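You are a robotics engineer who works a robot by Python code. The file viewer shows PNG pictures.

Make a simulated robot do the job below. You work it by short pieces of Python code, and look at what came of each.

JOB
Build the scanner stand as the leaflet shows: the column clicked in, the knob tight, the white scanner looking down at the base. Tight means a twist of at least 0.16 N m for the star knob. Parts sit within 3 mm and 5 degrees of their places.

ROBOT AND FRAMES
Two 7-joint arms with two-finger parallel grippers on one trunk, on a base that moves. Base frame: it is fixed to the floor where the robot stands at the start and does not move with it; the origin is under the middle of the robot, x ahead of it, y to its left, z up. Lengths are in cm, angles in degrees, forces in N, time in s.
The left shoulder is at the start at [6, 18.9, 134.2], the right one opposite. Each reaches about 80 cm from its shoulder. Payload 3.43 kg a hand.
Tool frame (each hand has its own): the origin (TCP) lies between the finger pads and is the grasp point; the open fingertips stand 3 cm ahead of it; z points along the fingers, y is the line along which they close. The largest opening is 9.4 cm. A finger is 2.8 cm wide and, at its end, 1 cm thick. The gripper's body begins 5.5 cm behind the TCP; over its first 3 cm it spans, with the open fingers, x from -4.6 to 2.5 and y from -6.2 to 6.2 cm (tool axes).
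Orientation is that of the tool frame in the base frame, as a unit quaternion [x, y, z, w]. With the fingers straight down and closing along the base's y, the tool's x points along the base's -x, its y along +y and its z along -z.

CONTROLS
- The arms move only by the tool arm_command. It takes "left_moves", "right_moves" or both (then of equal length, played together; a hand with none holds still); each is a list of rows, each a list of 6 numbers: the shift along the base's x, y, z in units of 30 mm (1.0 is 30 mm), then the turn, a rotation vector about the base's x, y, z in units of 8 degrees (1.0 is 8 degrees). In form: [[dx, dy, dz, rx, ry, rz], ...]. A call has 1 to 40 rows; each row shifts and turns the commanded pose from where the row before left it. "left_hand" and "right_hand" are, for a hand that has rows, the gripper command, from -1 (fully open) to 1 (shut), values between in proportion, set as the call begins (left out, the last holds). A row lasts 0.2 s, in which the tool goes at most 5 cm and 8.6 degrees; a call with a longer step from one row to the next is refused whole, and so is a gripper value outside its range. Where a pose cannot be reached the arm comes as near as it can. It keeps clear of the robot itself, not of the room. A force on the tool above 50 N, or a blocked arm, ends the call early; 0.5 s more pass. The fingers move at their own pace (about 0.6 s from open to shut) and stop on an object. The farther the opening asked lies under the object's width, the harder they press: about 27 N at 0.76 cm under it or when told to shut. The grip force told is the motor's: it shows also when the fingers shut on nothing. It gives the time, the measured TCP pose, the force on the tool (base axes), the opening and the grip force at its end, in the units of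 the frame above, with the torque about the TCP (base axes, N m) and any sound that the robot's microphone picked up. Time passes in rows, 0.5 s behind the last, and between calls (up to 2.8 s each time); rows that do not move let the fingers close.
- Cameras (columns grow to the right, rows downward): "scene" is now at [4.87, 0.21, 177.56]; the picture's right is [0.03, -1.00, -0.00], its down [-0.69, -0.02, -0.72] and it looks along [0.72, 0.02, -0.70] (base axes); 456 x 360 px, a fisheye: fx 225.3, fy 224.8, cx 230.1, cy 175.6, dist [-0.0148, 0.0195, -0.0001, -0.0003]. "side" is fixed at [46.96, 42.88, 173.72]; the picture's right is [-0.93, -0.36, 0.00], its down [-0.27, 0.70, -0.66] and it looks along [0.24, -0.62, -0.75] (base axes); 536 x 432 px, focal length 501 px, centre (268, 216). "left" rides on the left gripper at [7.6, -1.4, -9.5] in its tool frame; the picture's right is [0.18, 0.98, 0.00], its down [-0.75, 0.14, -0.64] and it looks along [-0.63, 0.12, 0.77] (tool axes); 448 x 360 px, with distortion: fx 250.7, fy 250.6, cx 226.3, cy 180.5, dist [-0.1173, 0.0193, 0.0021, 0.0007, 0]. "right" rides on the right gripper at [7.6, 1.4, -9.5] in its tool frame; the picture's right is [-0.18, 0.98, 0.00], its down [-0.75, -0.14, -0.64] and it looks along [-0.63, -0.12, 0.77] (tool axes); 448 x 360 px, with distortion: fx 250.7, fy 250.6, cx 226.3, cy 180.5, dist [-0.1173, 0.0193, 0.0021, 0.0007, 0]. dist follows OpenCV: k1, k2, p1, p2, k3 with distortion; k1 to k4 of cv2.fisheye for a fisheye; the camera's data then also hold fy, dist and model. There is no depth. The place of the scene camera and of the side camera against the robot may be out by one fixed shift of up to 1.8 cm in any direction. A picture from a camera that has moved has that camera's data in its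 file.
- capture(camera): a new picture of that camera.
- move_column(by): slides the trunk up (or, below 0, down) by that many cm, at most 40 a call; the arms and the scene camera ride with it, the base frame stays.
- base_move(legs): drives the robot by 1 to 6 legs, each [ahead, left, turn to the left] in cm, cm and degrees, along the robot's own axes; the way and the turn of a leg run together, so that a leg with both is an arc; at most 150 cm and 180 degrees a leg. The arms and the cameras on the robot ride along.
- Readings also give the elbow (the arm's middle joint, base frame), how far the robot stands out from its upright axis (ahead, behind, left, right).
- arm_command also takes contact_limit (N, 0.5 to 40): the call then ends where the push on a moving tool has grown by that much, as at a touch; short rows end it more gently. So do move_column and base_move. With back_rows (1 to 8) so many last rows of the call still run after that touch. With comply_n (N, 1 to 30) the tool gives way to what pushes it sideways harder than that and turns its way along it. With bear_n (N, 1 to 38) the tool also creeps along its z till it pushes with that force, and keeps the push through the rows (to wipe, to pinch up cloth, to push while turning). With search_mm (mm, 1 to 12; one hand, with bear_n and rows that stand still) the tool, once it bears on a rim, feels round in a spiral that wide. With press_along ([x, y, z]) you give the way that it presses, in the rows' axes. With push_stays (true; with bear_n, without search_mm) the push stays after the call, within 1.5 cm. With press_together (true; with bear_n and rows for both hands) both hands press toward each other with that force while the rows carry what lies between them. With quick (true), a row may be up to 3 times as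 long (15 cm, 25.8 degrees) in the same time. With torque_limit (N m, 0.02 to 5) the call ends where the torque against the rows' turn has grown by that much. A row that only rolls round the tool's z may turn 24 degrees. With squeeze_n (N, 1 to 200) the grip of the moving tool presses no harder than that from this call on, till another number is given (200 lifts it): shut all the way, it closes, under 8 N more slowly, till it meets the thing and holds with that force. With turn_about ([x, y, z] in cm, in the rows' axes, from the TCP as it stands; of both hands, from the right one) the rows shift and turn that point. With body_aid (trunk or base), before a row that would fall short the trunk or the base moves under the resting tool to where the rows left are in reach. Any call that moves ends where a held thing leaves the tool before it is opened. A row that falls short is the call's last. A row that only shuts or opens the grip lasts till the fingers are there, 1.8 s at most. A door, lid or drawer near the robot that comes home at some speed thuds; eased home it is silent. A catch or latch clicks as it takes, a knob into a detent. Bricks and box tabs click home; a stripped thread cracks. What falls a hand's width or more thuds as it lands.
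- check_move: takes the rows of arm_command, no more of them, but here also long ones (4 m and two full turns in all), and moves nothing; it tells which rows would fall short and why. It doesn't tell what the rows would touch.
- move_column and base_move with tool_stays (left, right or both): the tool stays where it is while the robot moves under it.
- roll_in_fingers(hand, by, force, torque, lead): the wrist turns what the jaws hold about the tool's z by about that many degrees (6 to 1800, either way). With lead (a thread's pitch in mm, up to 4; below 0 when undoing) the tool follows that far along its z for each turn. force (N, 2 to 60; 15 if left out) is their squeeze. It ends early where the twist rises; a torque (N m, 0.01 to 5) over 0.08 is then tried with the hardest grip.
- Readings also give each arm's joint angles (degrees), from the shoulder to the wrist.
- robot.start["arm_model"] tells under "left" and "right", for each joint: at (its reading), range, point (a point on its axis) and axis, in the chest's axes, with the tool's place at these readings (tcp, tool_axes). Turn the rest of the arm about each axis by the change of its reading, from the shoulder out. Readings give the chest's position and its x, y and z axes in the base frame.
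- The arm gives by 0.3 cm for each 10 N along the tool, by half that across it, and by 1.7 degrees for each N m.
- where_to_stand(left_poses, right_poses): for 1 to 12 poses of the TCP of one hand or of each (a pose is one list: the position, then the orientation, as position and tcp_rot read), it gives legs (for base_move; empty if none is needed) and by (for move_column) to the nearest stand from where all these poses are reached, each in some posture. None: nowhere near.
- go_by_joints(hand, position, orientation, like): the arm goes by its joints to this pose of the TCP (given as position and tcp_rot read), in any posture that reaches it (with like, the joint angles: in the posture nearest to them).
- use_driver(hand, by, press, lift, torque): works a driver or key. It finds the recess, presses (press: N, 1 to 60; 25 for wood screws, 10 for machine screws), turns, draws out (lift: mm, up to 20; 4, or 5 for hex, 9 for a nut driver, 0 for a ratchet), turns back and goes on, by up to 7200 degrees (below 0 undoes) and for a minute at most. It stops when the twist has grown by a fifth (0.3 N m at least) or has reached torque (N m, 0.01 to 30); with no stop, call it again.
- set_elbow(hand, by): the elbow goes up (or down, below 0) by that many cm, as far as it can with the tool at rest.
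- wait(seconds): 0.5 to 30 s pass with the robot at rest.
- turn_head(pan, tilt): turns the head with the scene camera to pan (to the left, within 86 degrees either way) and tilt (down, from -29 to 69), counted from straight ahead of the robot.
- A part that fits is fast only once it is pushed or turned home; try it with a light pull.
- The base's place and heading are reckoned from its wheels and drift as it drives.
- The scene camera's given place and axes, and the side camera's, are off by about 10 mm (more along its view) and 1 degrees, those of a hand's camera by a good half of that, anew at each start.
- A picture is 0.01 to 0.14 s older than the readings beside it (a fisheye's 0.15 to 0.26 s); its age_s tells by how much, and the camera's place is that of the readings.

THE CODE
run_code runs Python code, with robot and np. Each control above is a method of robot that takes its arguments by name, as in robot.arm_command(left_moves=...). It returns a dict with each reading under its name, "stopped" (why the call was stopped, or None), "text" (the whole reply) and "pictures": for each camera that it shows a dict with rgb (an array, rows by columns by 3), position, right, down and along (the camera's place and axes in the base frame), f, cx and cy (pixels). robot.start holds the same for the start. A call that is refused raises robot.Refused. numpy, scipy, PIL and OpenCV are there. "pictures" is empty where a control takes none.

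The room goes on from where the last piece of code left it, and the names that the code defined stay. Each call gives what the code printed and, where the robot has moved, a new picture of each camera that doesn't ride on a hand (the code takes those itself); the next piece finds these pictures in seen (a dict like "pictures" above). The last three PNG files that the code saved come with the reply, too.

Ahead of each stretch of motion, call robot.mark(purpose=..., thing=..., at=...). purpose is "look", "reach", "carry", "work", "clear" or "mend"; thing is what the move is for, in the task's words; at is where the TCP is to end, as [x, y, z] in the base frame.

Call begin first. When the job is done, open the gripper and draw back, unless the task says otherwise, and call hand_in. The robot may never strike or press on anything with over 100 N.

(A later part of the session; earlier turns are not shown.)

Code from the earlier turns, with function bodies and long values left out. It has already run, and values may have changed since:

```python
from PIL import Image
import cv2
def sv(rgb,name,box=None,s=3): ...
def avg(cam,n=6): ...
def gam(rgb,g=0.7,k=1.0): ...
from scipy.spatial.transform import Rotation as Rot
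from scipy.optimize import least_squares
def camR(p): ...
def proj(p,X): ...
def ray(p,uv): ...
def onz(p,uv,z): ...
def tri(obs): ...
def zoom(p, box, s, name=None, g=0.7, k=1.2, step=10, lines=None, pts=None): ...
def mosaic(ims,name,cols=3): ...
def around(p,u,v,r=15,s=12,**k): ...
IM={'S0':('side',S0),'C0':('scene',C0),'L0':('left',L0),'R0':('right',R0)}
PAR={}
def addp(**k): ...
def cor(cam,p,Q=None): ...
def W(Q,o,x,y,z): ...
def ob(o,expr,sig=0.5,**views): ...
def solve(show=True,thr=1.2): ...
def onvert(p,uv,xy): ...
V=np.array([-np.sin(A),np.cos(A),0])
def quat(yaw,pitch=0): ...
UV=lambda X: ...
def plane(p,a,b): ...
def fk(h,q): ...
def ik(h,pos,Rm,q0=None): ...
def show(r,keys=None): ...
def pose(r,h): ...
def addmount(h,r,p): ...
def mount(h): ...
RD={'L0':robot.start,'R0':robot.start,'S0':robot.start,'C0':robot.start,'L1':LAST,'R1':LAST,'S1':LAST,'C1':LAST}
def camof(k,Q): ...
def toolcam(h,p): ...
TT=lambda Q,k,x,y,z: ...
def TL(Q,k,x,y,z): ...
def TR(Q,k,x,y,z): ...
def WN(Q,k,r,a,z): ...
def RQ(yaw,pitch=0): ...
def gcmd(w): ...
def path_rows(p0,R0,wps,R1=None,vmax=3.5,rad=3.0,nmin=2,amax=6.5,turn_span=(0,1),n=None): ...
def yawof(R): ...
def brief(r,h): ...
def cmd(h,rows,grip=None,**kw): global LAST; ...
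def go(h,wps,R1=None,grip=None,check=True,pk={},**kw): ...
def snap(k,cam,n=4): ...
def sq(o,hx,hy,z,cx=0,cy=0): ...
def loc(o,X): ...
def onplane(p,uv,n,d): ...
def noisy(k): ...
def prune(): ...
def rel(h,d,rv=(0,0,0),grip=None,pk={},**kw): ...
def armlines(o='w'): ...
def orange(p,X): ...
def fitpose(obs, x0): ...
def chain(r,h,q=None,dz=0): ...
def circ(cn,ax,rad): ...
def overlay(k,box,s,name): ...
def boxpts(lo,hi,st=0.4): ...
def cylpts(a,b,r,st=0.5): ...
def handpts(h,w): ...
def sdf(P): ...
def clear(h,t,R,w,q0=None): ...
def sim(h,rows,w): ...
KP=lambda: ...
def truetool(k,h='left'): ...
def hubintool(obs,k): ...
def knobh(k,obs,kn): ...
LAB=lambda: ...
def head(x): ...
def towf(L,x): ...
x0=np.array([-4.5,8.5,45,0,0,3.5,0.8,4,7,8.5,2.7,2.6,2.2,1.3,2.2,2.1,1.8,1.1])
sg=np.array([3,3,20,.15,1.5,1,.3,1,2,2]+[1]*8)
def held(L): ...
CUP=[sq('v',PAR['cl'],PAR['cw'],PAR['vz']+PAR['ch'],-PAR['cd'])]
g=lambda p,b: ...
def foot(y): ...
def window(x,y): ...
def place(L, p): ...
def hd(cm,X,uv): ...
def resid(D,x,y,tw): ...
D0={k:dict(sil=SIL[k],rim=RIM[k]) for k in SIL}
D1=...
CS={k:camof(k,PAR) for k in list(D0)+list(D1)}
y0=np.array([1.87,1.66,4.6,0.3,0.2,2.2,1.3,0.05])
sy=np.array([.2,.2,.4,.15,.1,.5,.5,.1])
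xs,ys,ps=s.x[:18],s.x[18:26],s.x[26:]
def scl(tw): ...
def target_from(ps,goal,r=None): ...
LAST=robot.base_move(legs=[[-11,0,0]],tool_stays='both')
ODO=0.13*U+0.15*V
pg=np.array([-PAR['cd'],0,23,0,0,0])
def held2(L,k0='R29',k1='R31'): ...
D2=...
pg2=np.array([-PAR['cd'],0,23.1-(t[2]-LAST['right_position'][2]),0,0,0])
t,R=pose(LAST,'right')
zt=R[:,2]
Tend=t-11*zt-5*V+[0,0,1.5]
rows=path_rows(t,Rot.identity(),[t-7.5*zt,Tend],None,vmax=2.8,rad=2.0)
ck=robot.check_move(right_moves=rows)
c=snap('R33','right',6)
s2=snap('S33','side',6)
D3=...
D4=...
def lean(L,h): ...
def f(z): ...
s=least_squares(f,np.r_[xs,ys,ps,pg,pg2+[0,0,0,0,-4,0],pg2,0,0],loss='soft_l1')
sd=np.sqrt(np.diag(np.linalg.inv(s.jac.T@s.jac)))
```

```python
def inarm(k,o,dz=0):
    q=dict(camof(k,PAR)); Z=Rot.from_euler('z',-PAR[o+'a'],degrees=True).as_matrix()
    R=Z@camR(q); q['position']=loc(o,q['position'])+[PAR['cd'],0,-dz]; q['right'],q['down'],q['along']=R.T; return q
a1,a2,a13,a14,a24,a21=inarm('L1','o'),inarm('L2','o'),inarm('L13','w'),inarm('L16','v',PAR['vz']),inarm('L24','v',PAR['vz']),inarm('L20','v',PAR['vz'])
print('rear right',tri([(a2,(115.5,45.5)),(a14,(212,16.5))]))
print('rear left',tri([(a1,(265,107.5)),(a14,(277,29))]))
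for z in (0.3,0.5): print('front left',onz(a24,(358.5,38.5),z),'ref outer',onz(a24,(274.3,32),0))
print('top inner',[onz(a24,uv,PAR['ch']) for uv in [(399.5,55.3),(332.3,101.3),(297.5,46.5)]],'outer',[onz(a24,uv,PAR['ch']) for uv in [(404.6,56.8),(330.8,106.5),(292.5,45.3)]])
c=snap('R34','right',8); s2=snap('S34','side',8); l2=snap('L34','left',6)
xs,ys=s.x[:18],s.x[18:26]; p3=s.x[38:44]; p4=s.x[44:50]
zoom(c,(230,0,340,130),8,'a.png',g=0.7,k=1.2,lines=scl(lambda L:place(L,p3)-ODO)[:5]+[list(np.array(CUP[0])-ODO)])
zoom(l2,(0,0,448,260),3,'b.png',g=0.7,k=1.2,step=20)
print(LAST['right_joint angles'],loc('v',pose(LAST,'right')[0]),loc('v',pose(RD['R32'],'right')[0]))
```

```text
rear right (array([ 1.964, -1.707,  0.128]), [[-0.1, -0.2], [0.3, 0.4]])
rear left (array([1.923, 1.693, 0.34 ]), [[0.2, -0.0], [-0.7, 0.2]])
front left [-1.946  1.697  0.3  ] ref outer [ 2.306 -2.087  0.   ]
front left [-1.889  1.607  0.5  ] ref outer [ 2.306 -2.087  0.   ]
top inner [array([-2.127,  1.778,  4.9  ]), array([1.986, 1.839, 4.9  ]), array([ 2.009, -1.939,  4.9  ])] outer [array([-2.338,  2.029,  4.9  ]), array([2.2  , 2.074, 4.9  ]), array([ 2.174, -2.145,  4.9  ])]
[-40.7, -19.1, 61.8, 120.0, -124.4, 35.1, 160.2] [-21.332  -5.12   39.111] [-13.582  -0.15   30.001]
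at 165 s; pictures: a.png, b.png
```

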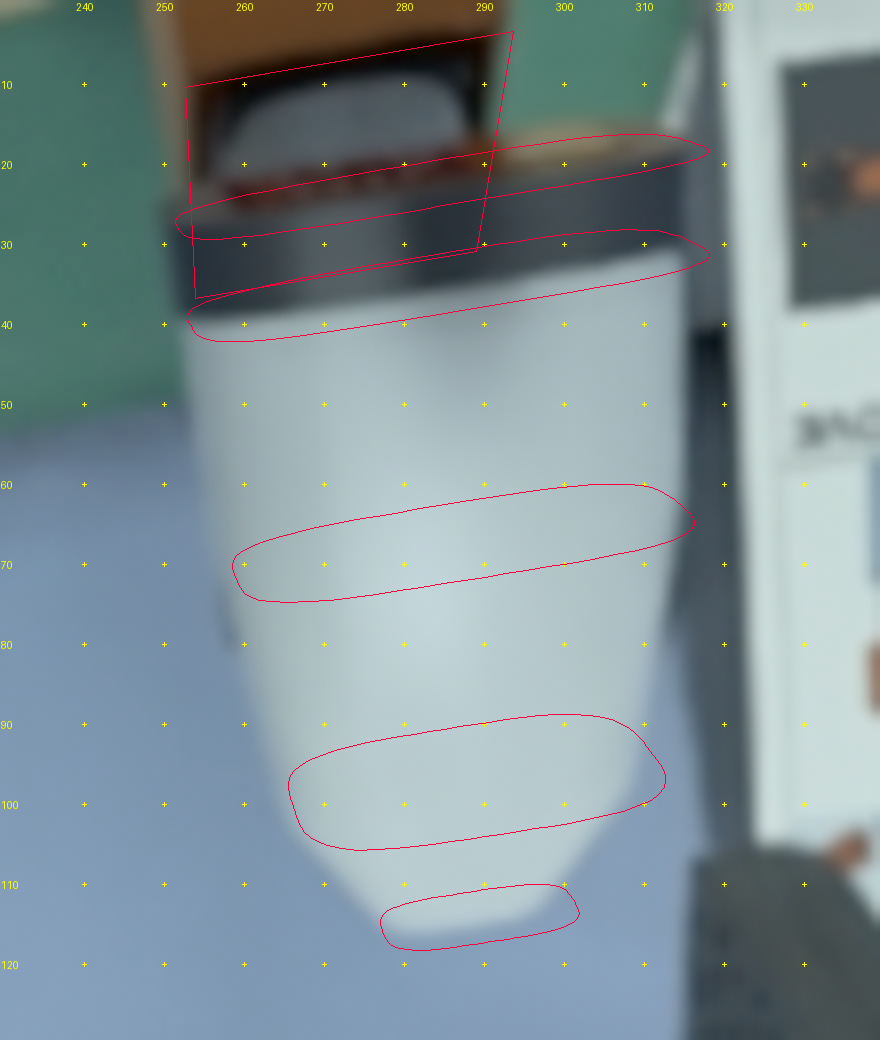

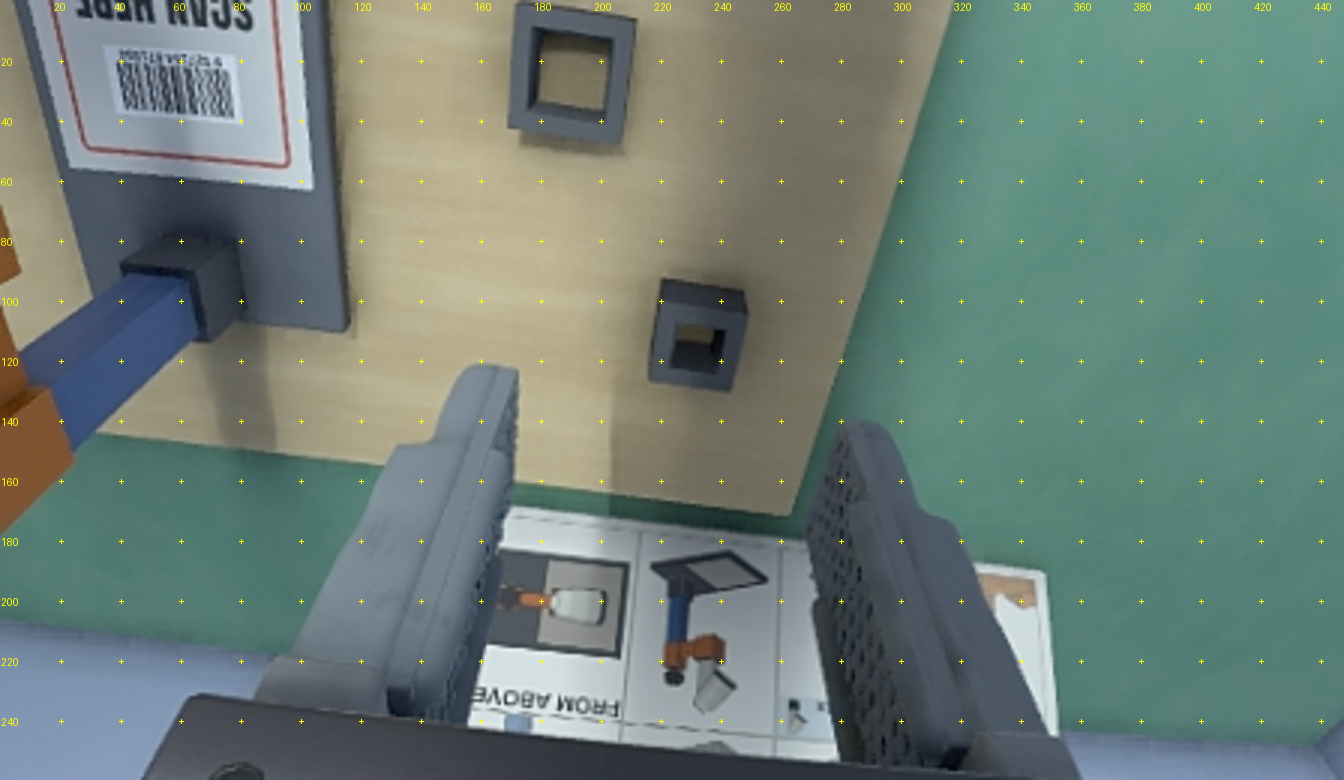

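```python
Gt=W(PAR,'v',-13.71,-0.15,29.45)
t,R=pose(LAST,'right'); zt=R[:,2]
rows=path_rows(t,Rot.identity(),[Gt-7.0*zt,Gt],None,vmax=2.4,rad=2.0)
ck=robot.check_move(right_moves=rows); print(ck['text'])
robot.mark(purpose='mend',thing='white scanner',at=Gt.round(1).tolist())
cmd('right',rows,gcmd(7.6))
print(loc('v',pose(LAST,'right')[0]),LAST['right_joint angles'])
c=snap('R35','right',6); s2=snap('S35','side',6)
zoom(c,(140,0,340,230),6,'a.png',g=0.6,k=1.5)
zoom(s2,(325,135,410,228),12,'b.png',g=0.55,k=1.5,step=5)
```

```text
every row is in reach
right t 166.6 pos [ 52.54 -22.6  110.4 ] yaw -16.89 zlean [ 39.88 -12.27] F [-0.3, -0.1, -0.5] M [0.0, 0.01, -0.02] w 7.62 gf 0.0 stopped None
   > right joints allow a turn about the tool's z of: [20.0, -350.0]
[-13.856  -0.106  29.371] [-38.5, 8.8, 68.4, 89.0, -130.6, 36.7, 165.4]
at 167 s; pictures: scene, side, a.png, b.png
```

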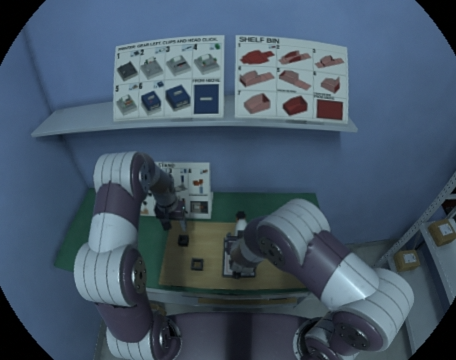

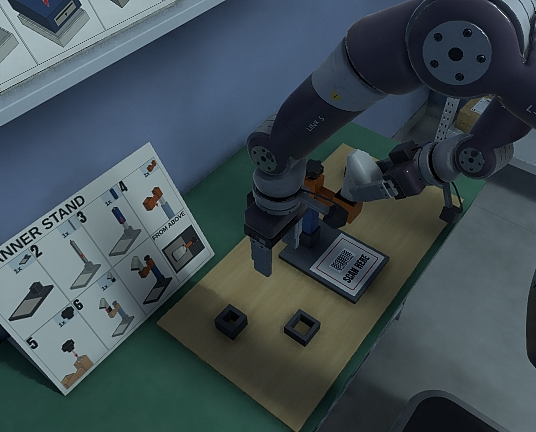

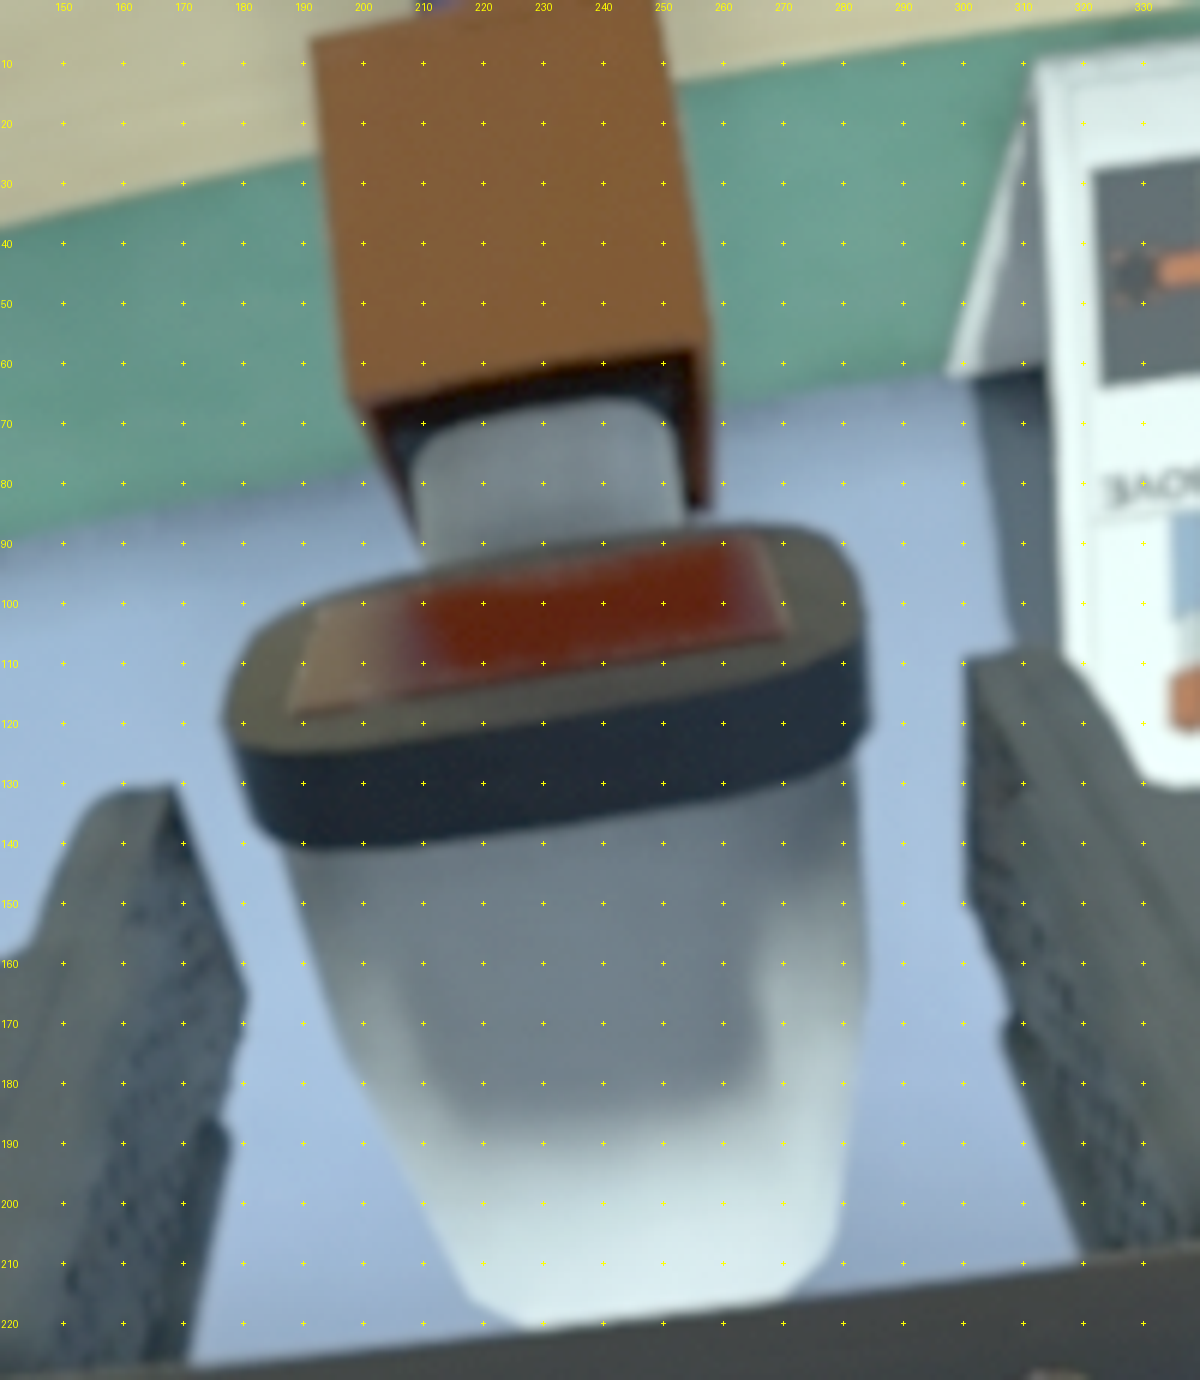

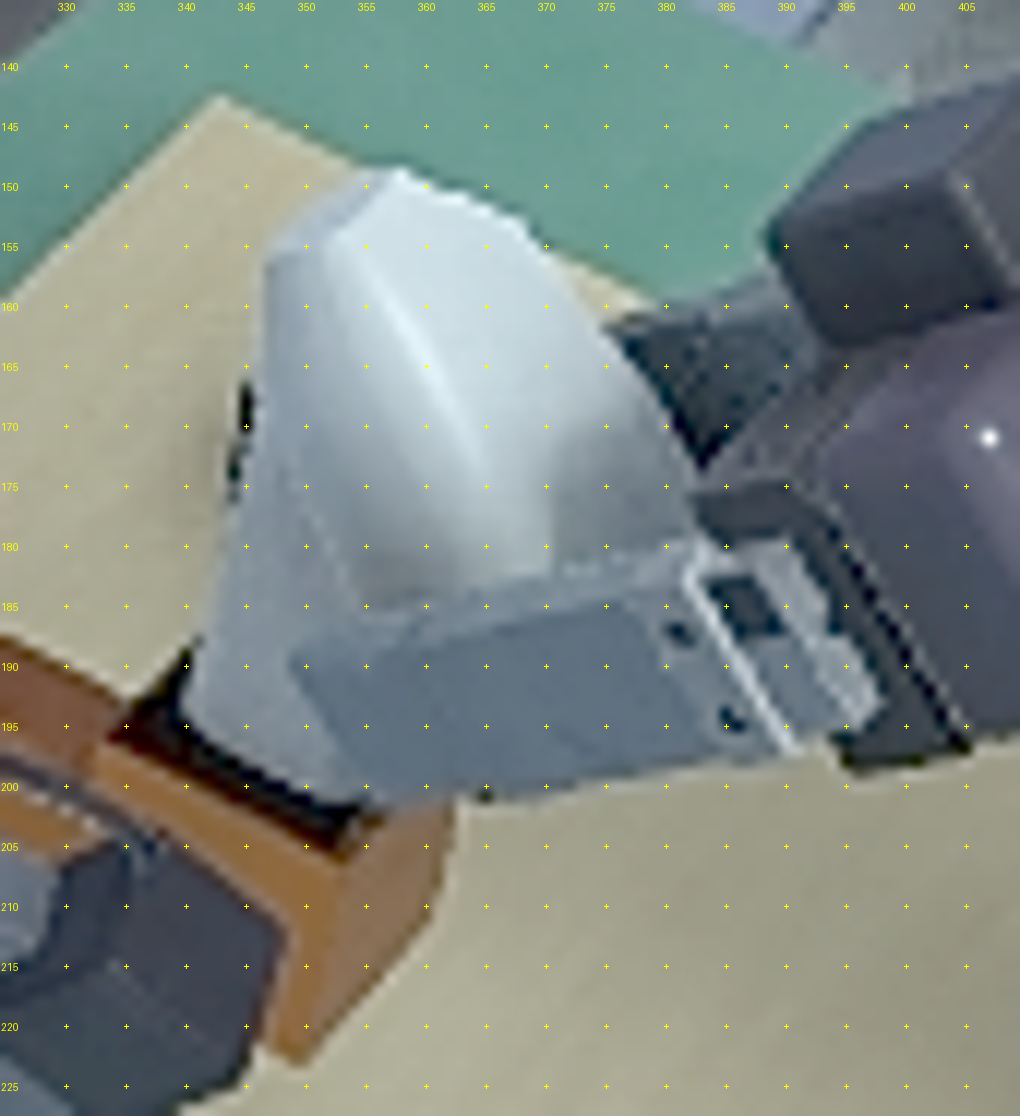

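```python
ow,oi,oh,cd,cl,cw,ch,vz=[PAR[k] for k in 'ow oi oh cd cl cw ch vz'.split()]
def fitclose(k,D,cup,p0,Ds={}):
    c0=cor('right',IM[k][1])
    def cam(e):
        q=dict(c0); R=Rot.from_rotvec(e[3:],degrees=True).as_matrix()@camR(c0); q['right'],q['down'],q['along']=R.T; q['position']=c0['position']+ODO+e[:3]; return q
    def f(z):
        p,e=z[:6],z[6:]; CS[k]=cam(e)
        r=resid({k:D,**Ds},xs,ys,lambda L:place(L,p))
        for l,uv in cup: r+=list(proj(CS[k],W(PAR,'v',*l))[0]-uv)
        return np.r_[np.array(r)/0.5,e/[.15,.15,.08,.25,.25,.25]]
    s=least_squares(f,np.r_[p0,np.zeros(6)],loss='soft_l1'); f(s.x); sd=np.sqrt(np.diag(np.linalg.inv(s.jac.T@s.jac)))
    print(k,'pose',s.x[:6],'sd',sd[:6],'cam',s.x[6:],'rms %.2f'%np.sqrt(np.mean(s.fun**2)))
    ct=camof('RT',PAR); R=camR(CS[k])@camR(ct).T; t=CS[k]['position']-R@ct['position']
    rim=(place(head(xs)[1],s.x[:6])-t)@R; print(' rim back edge, widest points in tool',rim[0],rim[36],'tcp',loc('v',t))
    return s.x[:6],t,R
D35=dict(sil=[(181.5,105),(176.3,119),(178.3,127),(181.5,136),(191,155),(198,178),(209,200),(217.5,215.5),(279,205),(284.5,160),(284.7,119),(283.3,100),(279,90),(268,86.3),(240,89),(210,94.3),(192,99)],
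 rim=[(187,140.3),(200,141.2),(230,137.2),(260,132),(275,128.3),(281.5,125)],win=[(192.7,100.8),(266,88.5),(271.6,105.5),(187.3,119.5)])
cup35=[((-cd-cl,-cw,vz),(191,5.7)),((-cd-cl,-cw,vz+ch),(197.3,66)),((-cd-cl,cw,vz+ch),(258.2,54.5)),((-cd+cl,cw,vz+ch),(258.6,84.7))]
p35,t35,R35=fitclose('R35',D35,cup35,p3,D3)
D32={k:v for k,v in D1['R29'].items() if k in('sil','rim','win')}
cup32=[((-cd-cl,-cw,vz+ch),(195.5,55.3)),((-cd-cl,cw,vz+ch),(257,44.3)),((-cd+cl,cw,vz+ch),(257.6,76))]
p32,t32,R32=fitclose('R32',D32,cup32,p4,D4)
```

```text
R35 pose [-8.401 -0.13  17.602 -0.219 -5.459 -0.695] sd [0.068 0.106 0.039 0.541 0.311 0.449] cam [ 0.124 -0.026  0.051 -0.586 -0.083  0.052] rms 0.78
 rim back edge, widest points in tool [1.673 2.778 2.205] [ 1.664 -2.824  2.215] tcp [-13.715   0.065  29.602]
R32 pose [-8.325  0.014 17.487  0.352 -0.694  0.033] sd [0.091 0.105 0.051 0.533 0.347 0.573] cam [ 0.219 -0.036  0.12  -0.372 -0.163  0.109] rms 0.81
 rim back edge, widest points in tool [1.567 2.782 2.665] [ 1.552 -2.819  2.755] tcp [-13.309   0.034  30.114]
at 167 s; pictures: none, as the robot has not moved
```

```python
cmd('right',[[0]*6]*2,1.0)
Zv=Rot.from_euler('z',PAR['va'],degrees=True)
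dRs=Zv*Rot.from_euler('ZYX',[0,0.6,-0.2],degrees=True)*(Zv*Rot.from_euler('ZYX',p35[3:],degrees=True)).inv()
f0=W(PAR,'v',*p35[:3]); f1=W(PAR,'v',-8.63,-0.06,17.72)
fr=np.array([0,.1,.28,.5,.72,.9,1]); P_=[f0+(f1-f0)*a+Rot.from_rotvec(dRs.as_rotvec()*a).apply(t35-f0) for a in fr]
rows=np.c_[np.diff(P_,axis=0)/3,np.outer(np.diff(fr),dRs.as_rotvec(degrees=True))/8].tolist()
ck=robot.check_move(right_moves=rows); print(ck['text'],P_[-1]-P_[0])
assert 'every row' in ck['text'] and 5.1<LAST['right_grip_width']<5.45
cmd('right',rows+[[0]*6]*2)
c=snap('R36','right',6); s2=snap('S36','side',6)
zoom(c,(140,0,340,230),6,'a.png',g=0.6,k=1.5)
zoom(s2,(325,135,410,228),12,'b.png',g=0.55,k=1.5,step=5,lines=scl(lambda L:place(L,np.array([-8.63,-.06,17.72,0,.6,-.2])))[:5])
```

```text
right t 167.5 pos [ 52.56 -22.58 110.43] yaw -16.88 zlean [ 39.95 -12.27] F [-0.2, 0.2, 0.0] M [0.0, 0.02, 0.01] w 5.21 gf 27.2 stopped None
   > left_mean force: [-0.05, 0.27, -0.03]
   > right_mean force: [0.09, 0.37, 0.07]
   > right joints allow a turn about the tool's z of: [20.0, -350.0]
every row is in reach [ 1.006 -0.358  0.613]
right t 169.2 pos [ 53.58 -22.91 110.92] yaw -16.88 zlean [ 35.67 -10.74] F [0.5, 0.1, -1.7] M [0.01, -0.01, 0.02] w 5.21 gf 26.9 stopped None
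   > left_mean force: [0.26, 0.37, 0.08]
   > right_mean force: [0.11, -0.2, -1.97]
   > right joints allow a turn about the tool's z of: [40.0, -350.0]
at 169 s; pictures: scene, side, a.png, b.png
```

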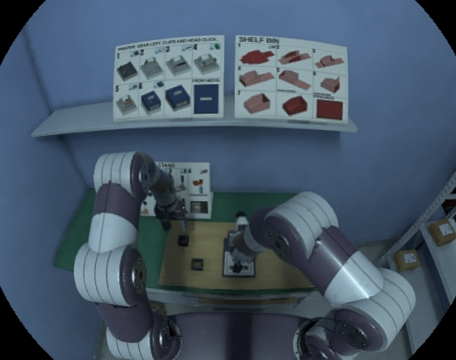

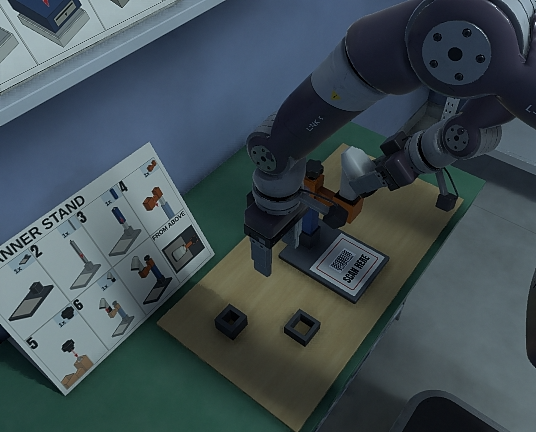

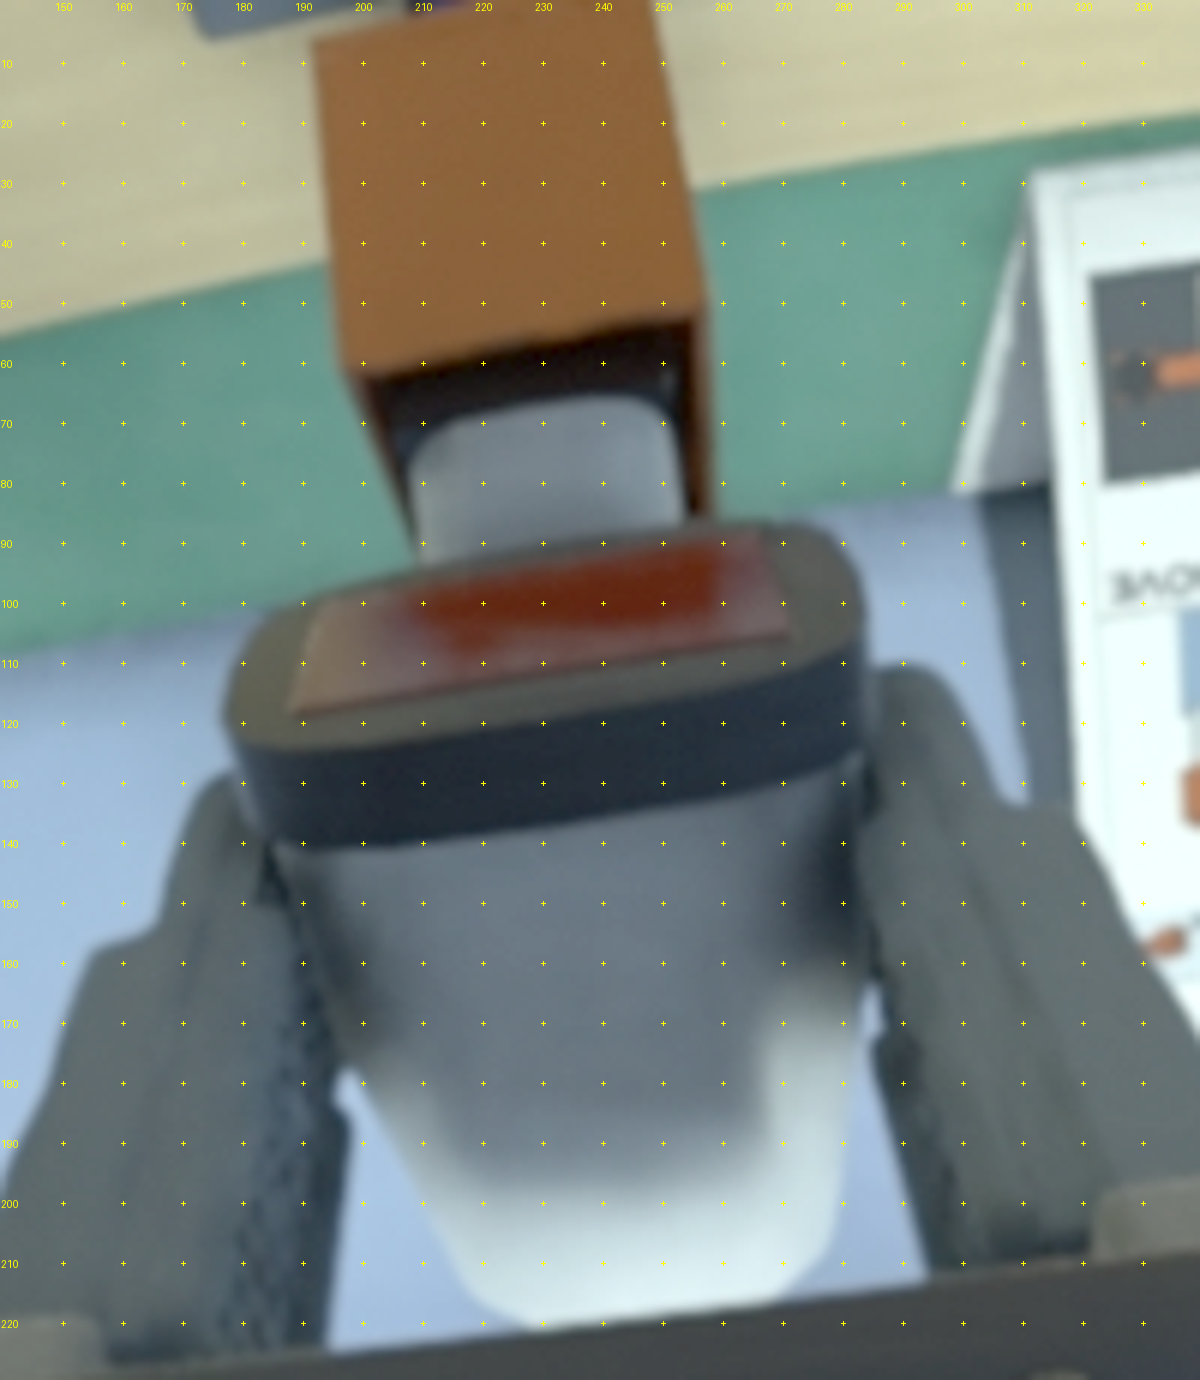

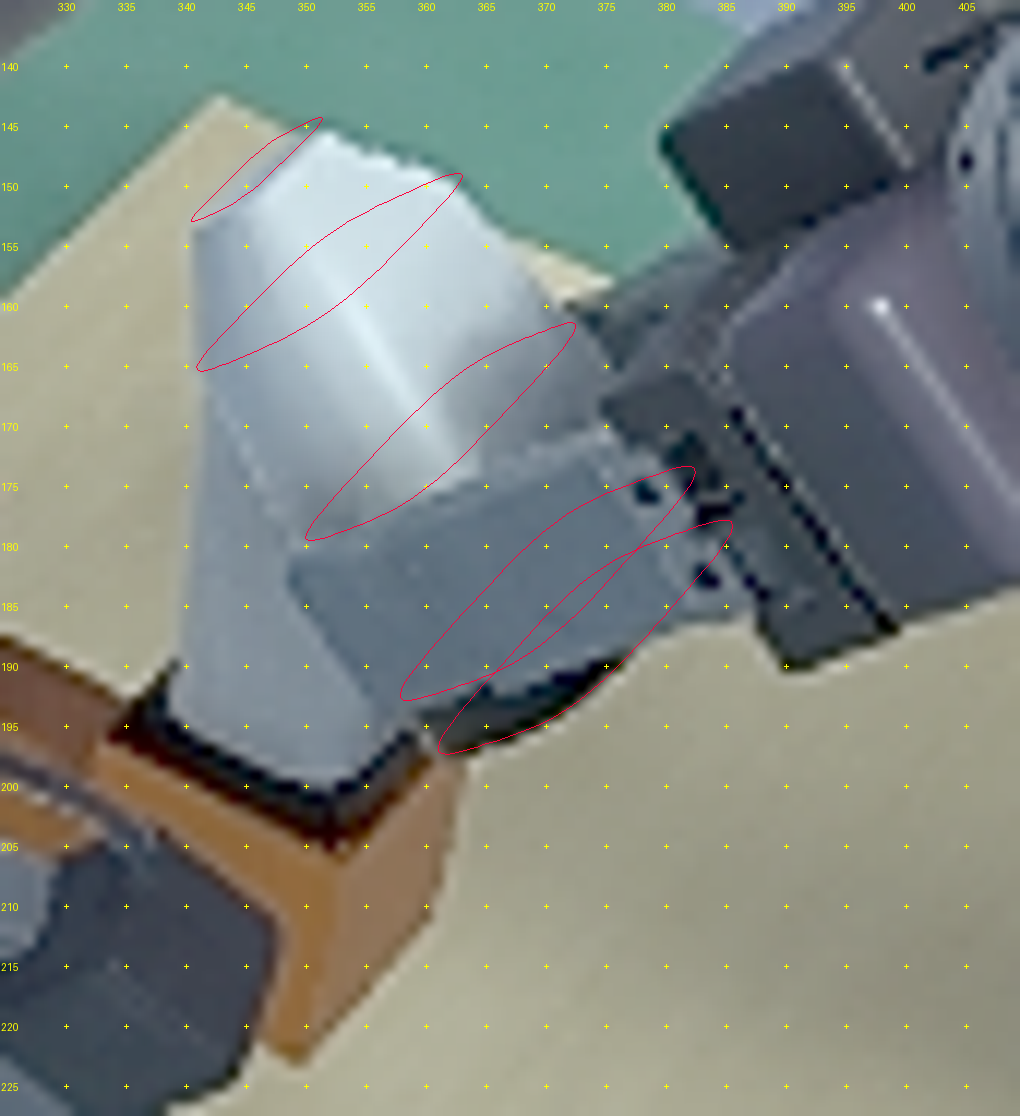

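```python
cup36=[((-cd-cl,-cw,vz),(191,6)),((-cd-cl,-cw,vz+ch),(196.3,61)),((-cd-cl,cw,vz+ch),(257.6,49.3))]
CS['S36']=camof('S36',PAR)
D36s={'S36':dict(sil=[(340.3,153),(345,149.3),(351.3,144.8),(356,146.8),(362.3,149.3),(368,155.7),(373,162),(340.6,162),(344,171),(363,198),(371,194.7)])}
p36,t36,R36=fitclose('R36',D35,cup36,np.array([-8.63,-.06,17.72,0,.6,-.2]),D36s)
cmd('right',[[0,0,-0.04,0,0,0]]*3+[[0]*6]*3)
c=snap('R37','right',6)
zoom(c,(170,0,300,150),8,'a.png',g=0.6,k=1.5)
```

```text
R36 pose [-8.569 -0.084 17.581 -0.2    0.473 -0.053] sd [0.086 0.109 0.053 0.559 0.364 0.506] cam [-0.047 -0.032  0.124 -0.396 -0.176 -0.025] rms 0.79
 rim back edge, widest points in tool [1.676 2.779 2.198] [ 1.665 -2.823  2.215] tcp [-12.612  -0.033  30.065]
right t 170.5 pos [ 53.37 -22.92 110.87] yaw -16.62 zlean [ 35.99 -10.6 ] F [-1.9, 0.3, 2.6] M [-0.02, -0.05, -0.01] w 5.21 gf 26.8 stopped None
   > left_mean force: [0.32, -0.2, 0.11]
   > right_mean force: [-1.01, 0.52, 2.58]
   > right joints allow a turn about the tool's z of: [40.0, -350.0]
at 171 s; pictures: scene, side, a.png
```

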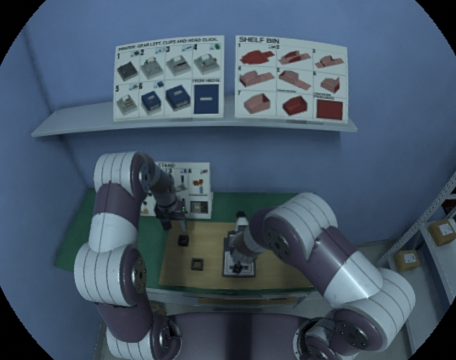

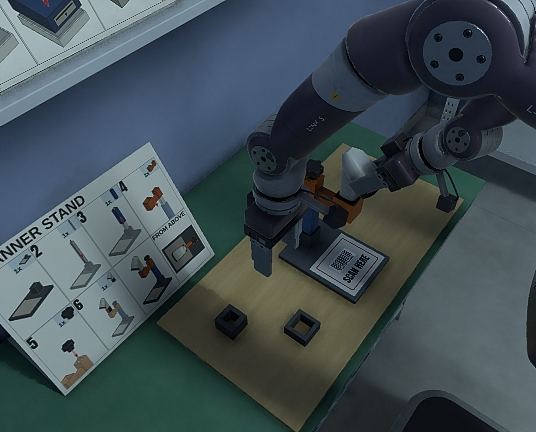

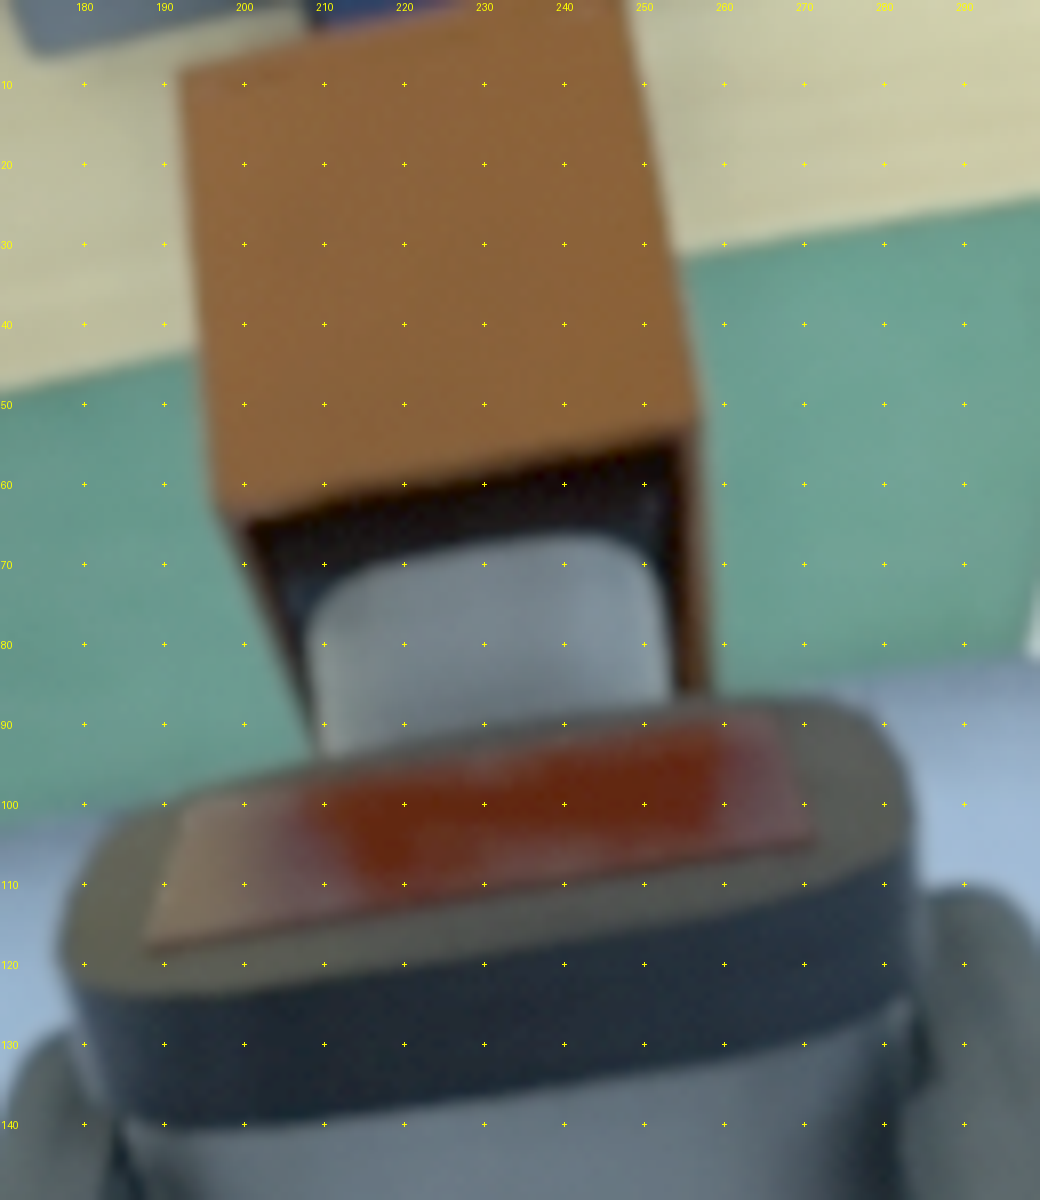

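```python
t,R=pose(LAST,'right'); zt=R[:,2]; Tend=t-11*zt-4*V
robot.mark(purpose='clear',thing='white scanner',at=Tend.round(1).tolist())
cmd('right',[[0]*6],gcmd(8.0))
c=snap('R38','right',6); s2=snap('S38','side',6)
zoom(c,(140,0,340,230),6,'a.png',g=0.6,k=1.5)
pn=np.array([-cd,0,17.46,0,0,0])
zoom(s2,(325,135,410,228),12,'b.png',g=0.55,k=1.5,step=5,lines=scl(lambda L:place(L,pn))[:5])
```

```text
right t 171.9 pos [ 53.37 -22.93 110.87] yaw -16.77 zlean [ 35.88 -10.73] F [0.1, 0.2, 0.3] M [0.02, -0.02, -0.02] w 8.0 gf 0.3 stopped None
   > left_mean force: [-0.07, 0.11, -0.03]
   > right_mean force: [0.04, 0.2, -0.11]
   > right joints allow a turn about the tool's z of: [40.0, -350.0]
at 172 s; pictures: scene, side, a.png, b.png
```

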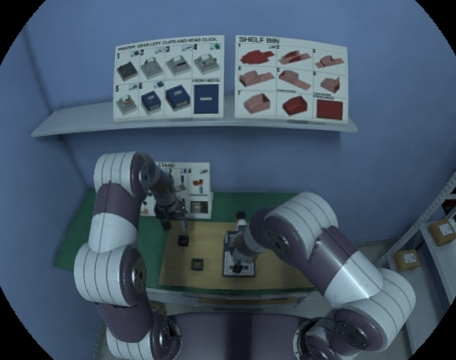

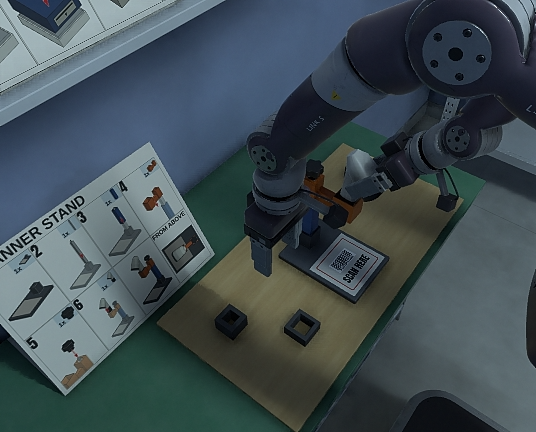

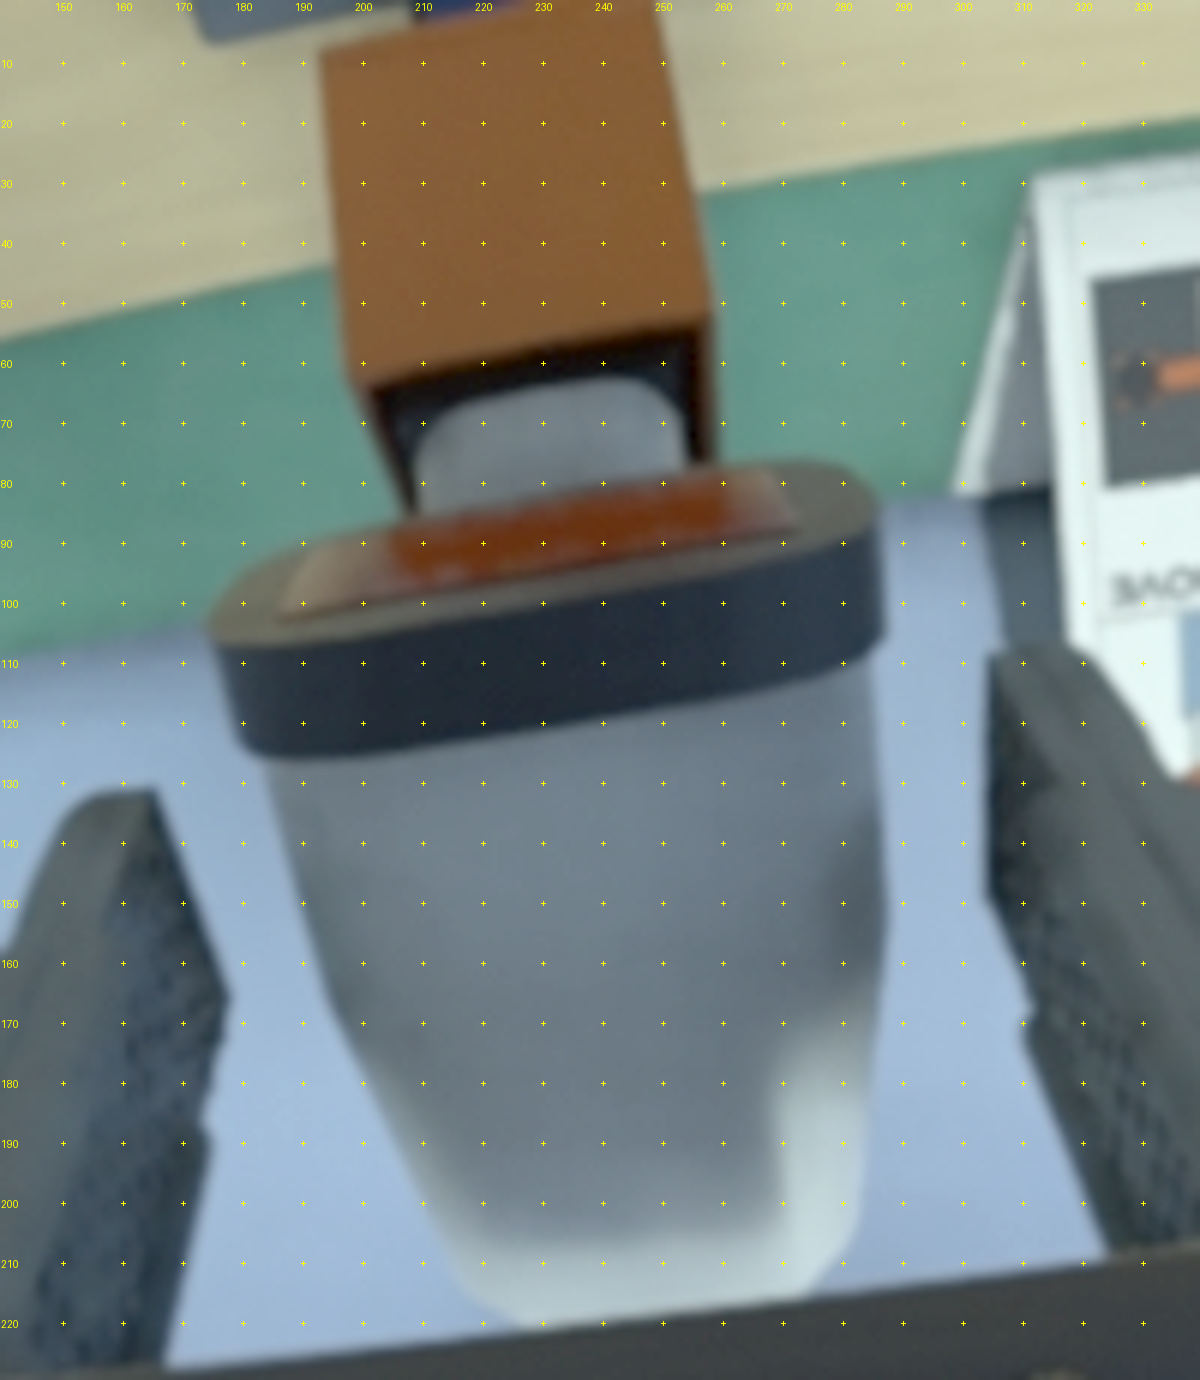

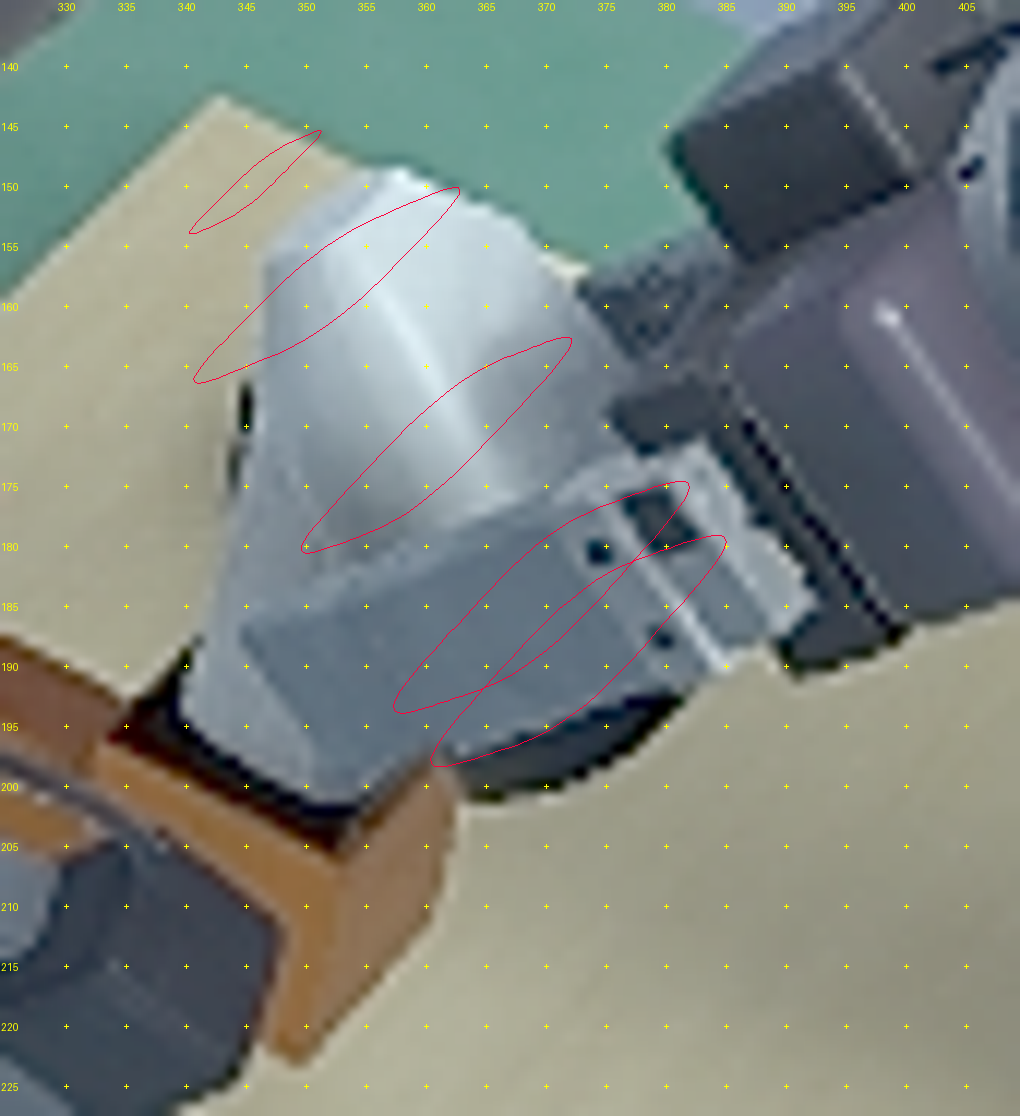

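```python
CS['S38']=camof('S38',PAR)
for b in [(340,142,372,166)]:
    A_,B_=g(IM['S35'][1],b),g(IM['S38'][1],b); print(cv2.phaseCorrelate(A_,B_,cv2.createHanningWindow(A_.shape[::-1],cv2.CV_32F)))
D38=dict(sil=[(179,96),(174.3,104),(176.5,114),(179,123),(187,142),(194.5,167),(206,194),(216.5,214),(282,204),(287.5,150),(287,104),(286,85),(281,78),(270,76),(240,80),(210,85.3),(190,90.3)],
 rim=[(184,125.7),(200,125.7),(230,120.7),(260,115.3),(275,112),(284,108.7)],win=[(193.3,91.5),(267,78),(272.8,87.5),(185,103.7)])
cup38=[((-cd-cl,-cw,vz),(192.3,7.5)),((-cd-cl,-cw,vz+ch),(197.2,62.7)),((-cd-cl,cw,vz+ch),(258.5,50.8))]
p38,t38,R38=fitclose('R38',D38,cup38,p35,D3)
# leaflet, final picture, from several views
def leaf(k,box,s,rot): return zoom(camof(k,PAR),box,s,g=0.7,k=1.3,step=0).rotate(rot,expand=True)
mosaic([leaf('L2',(205,185,250,235),14,180),leaf('L4',(360,205,405,255),14,180),leaf('S0',(125,250,170,300),14,-30)],'a.png',3)
def rect(k,src):
    p=IM[k][1]; Hm=cv2.getPerspectiveTransform(np.float32(src),np.float32([[0,0],[700,0],[700,850],[0,850]])); return Image.fromarray(gam(cv2.warpPerspective(p['rgb'],Hm,(700,850),flags=cv2.INTER_CUBIC),0.8,1.3))
zoom(camof('R38',PAR),(300,0,448,200),6,g=1.0,k=1.0,step=0).rotate(180).save('b.png')
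zoom(camof('L3',PAR),(230,170,448,290),7,g=0.8,k=1.2,step=0).rotate(180).save('c.png')
```

```text
((0.022852927802308187, -0.02994354862602222), 1.0271331146359444)
R38 pose [-8.329 -0.007 17.635  0.04  -5.778 -0.24 ] sd [0.072 0.111 0.045 0.537 0.328 0.484] cam [-0.032  0.07   0.091 -0.409 -0.234  0.022] rms 0.74
 rim back edge, widest points in tool [2.424 2.904 2.089] [ 2.389 -2.698  2.106] tcp [-12.789  -0.069  30.042]
at 172 s; pictures: b.png, c.png
```

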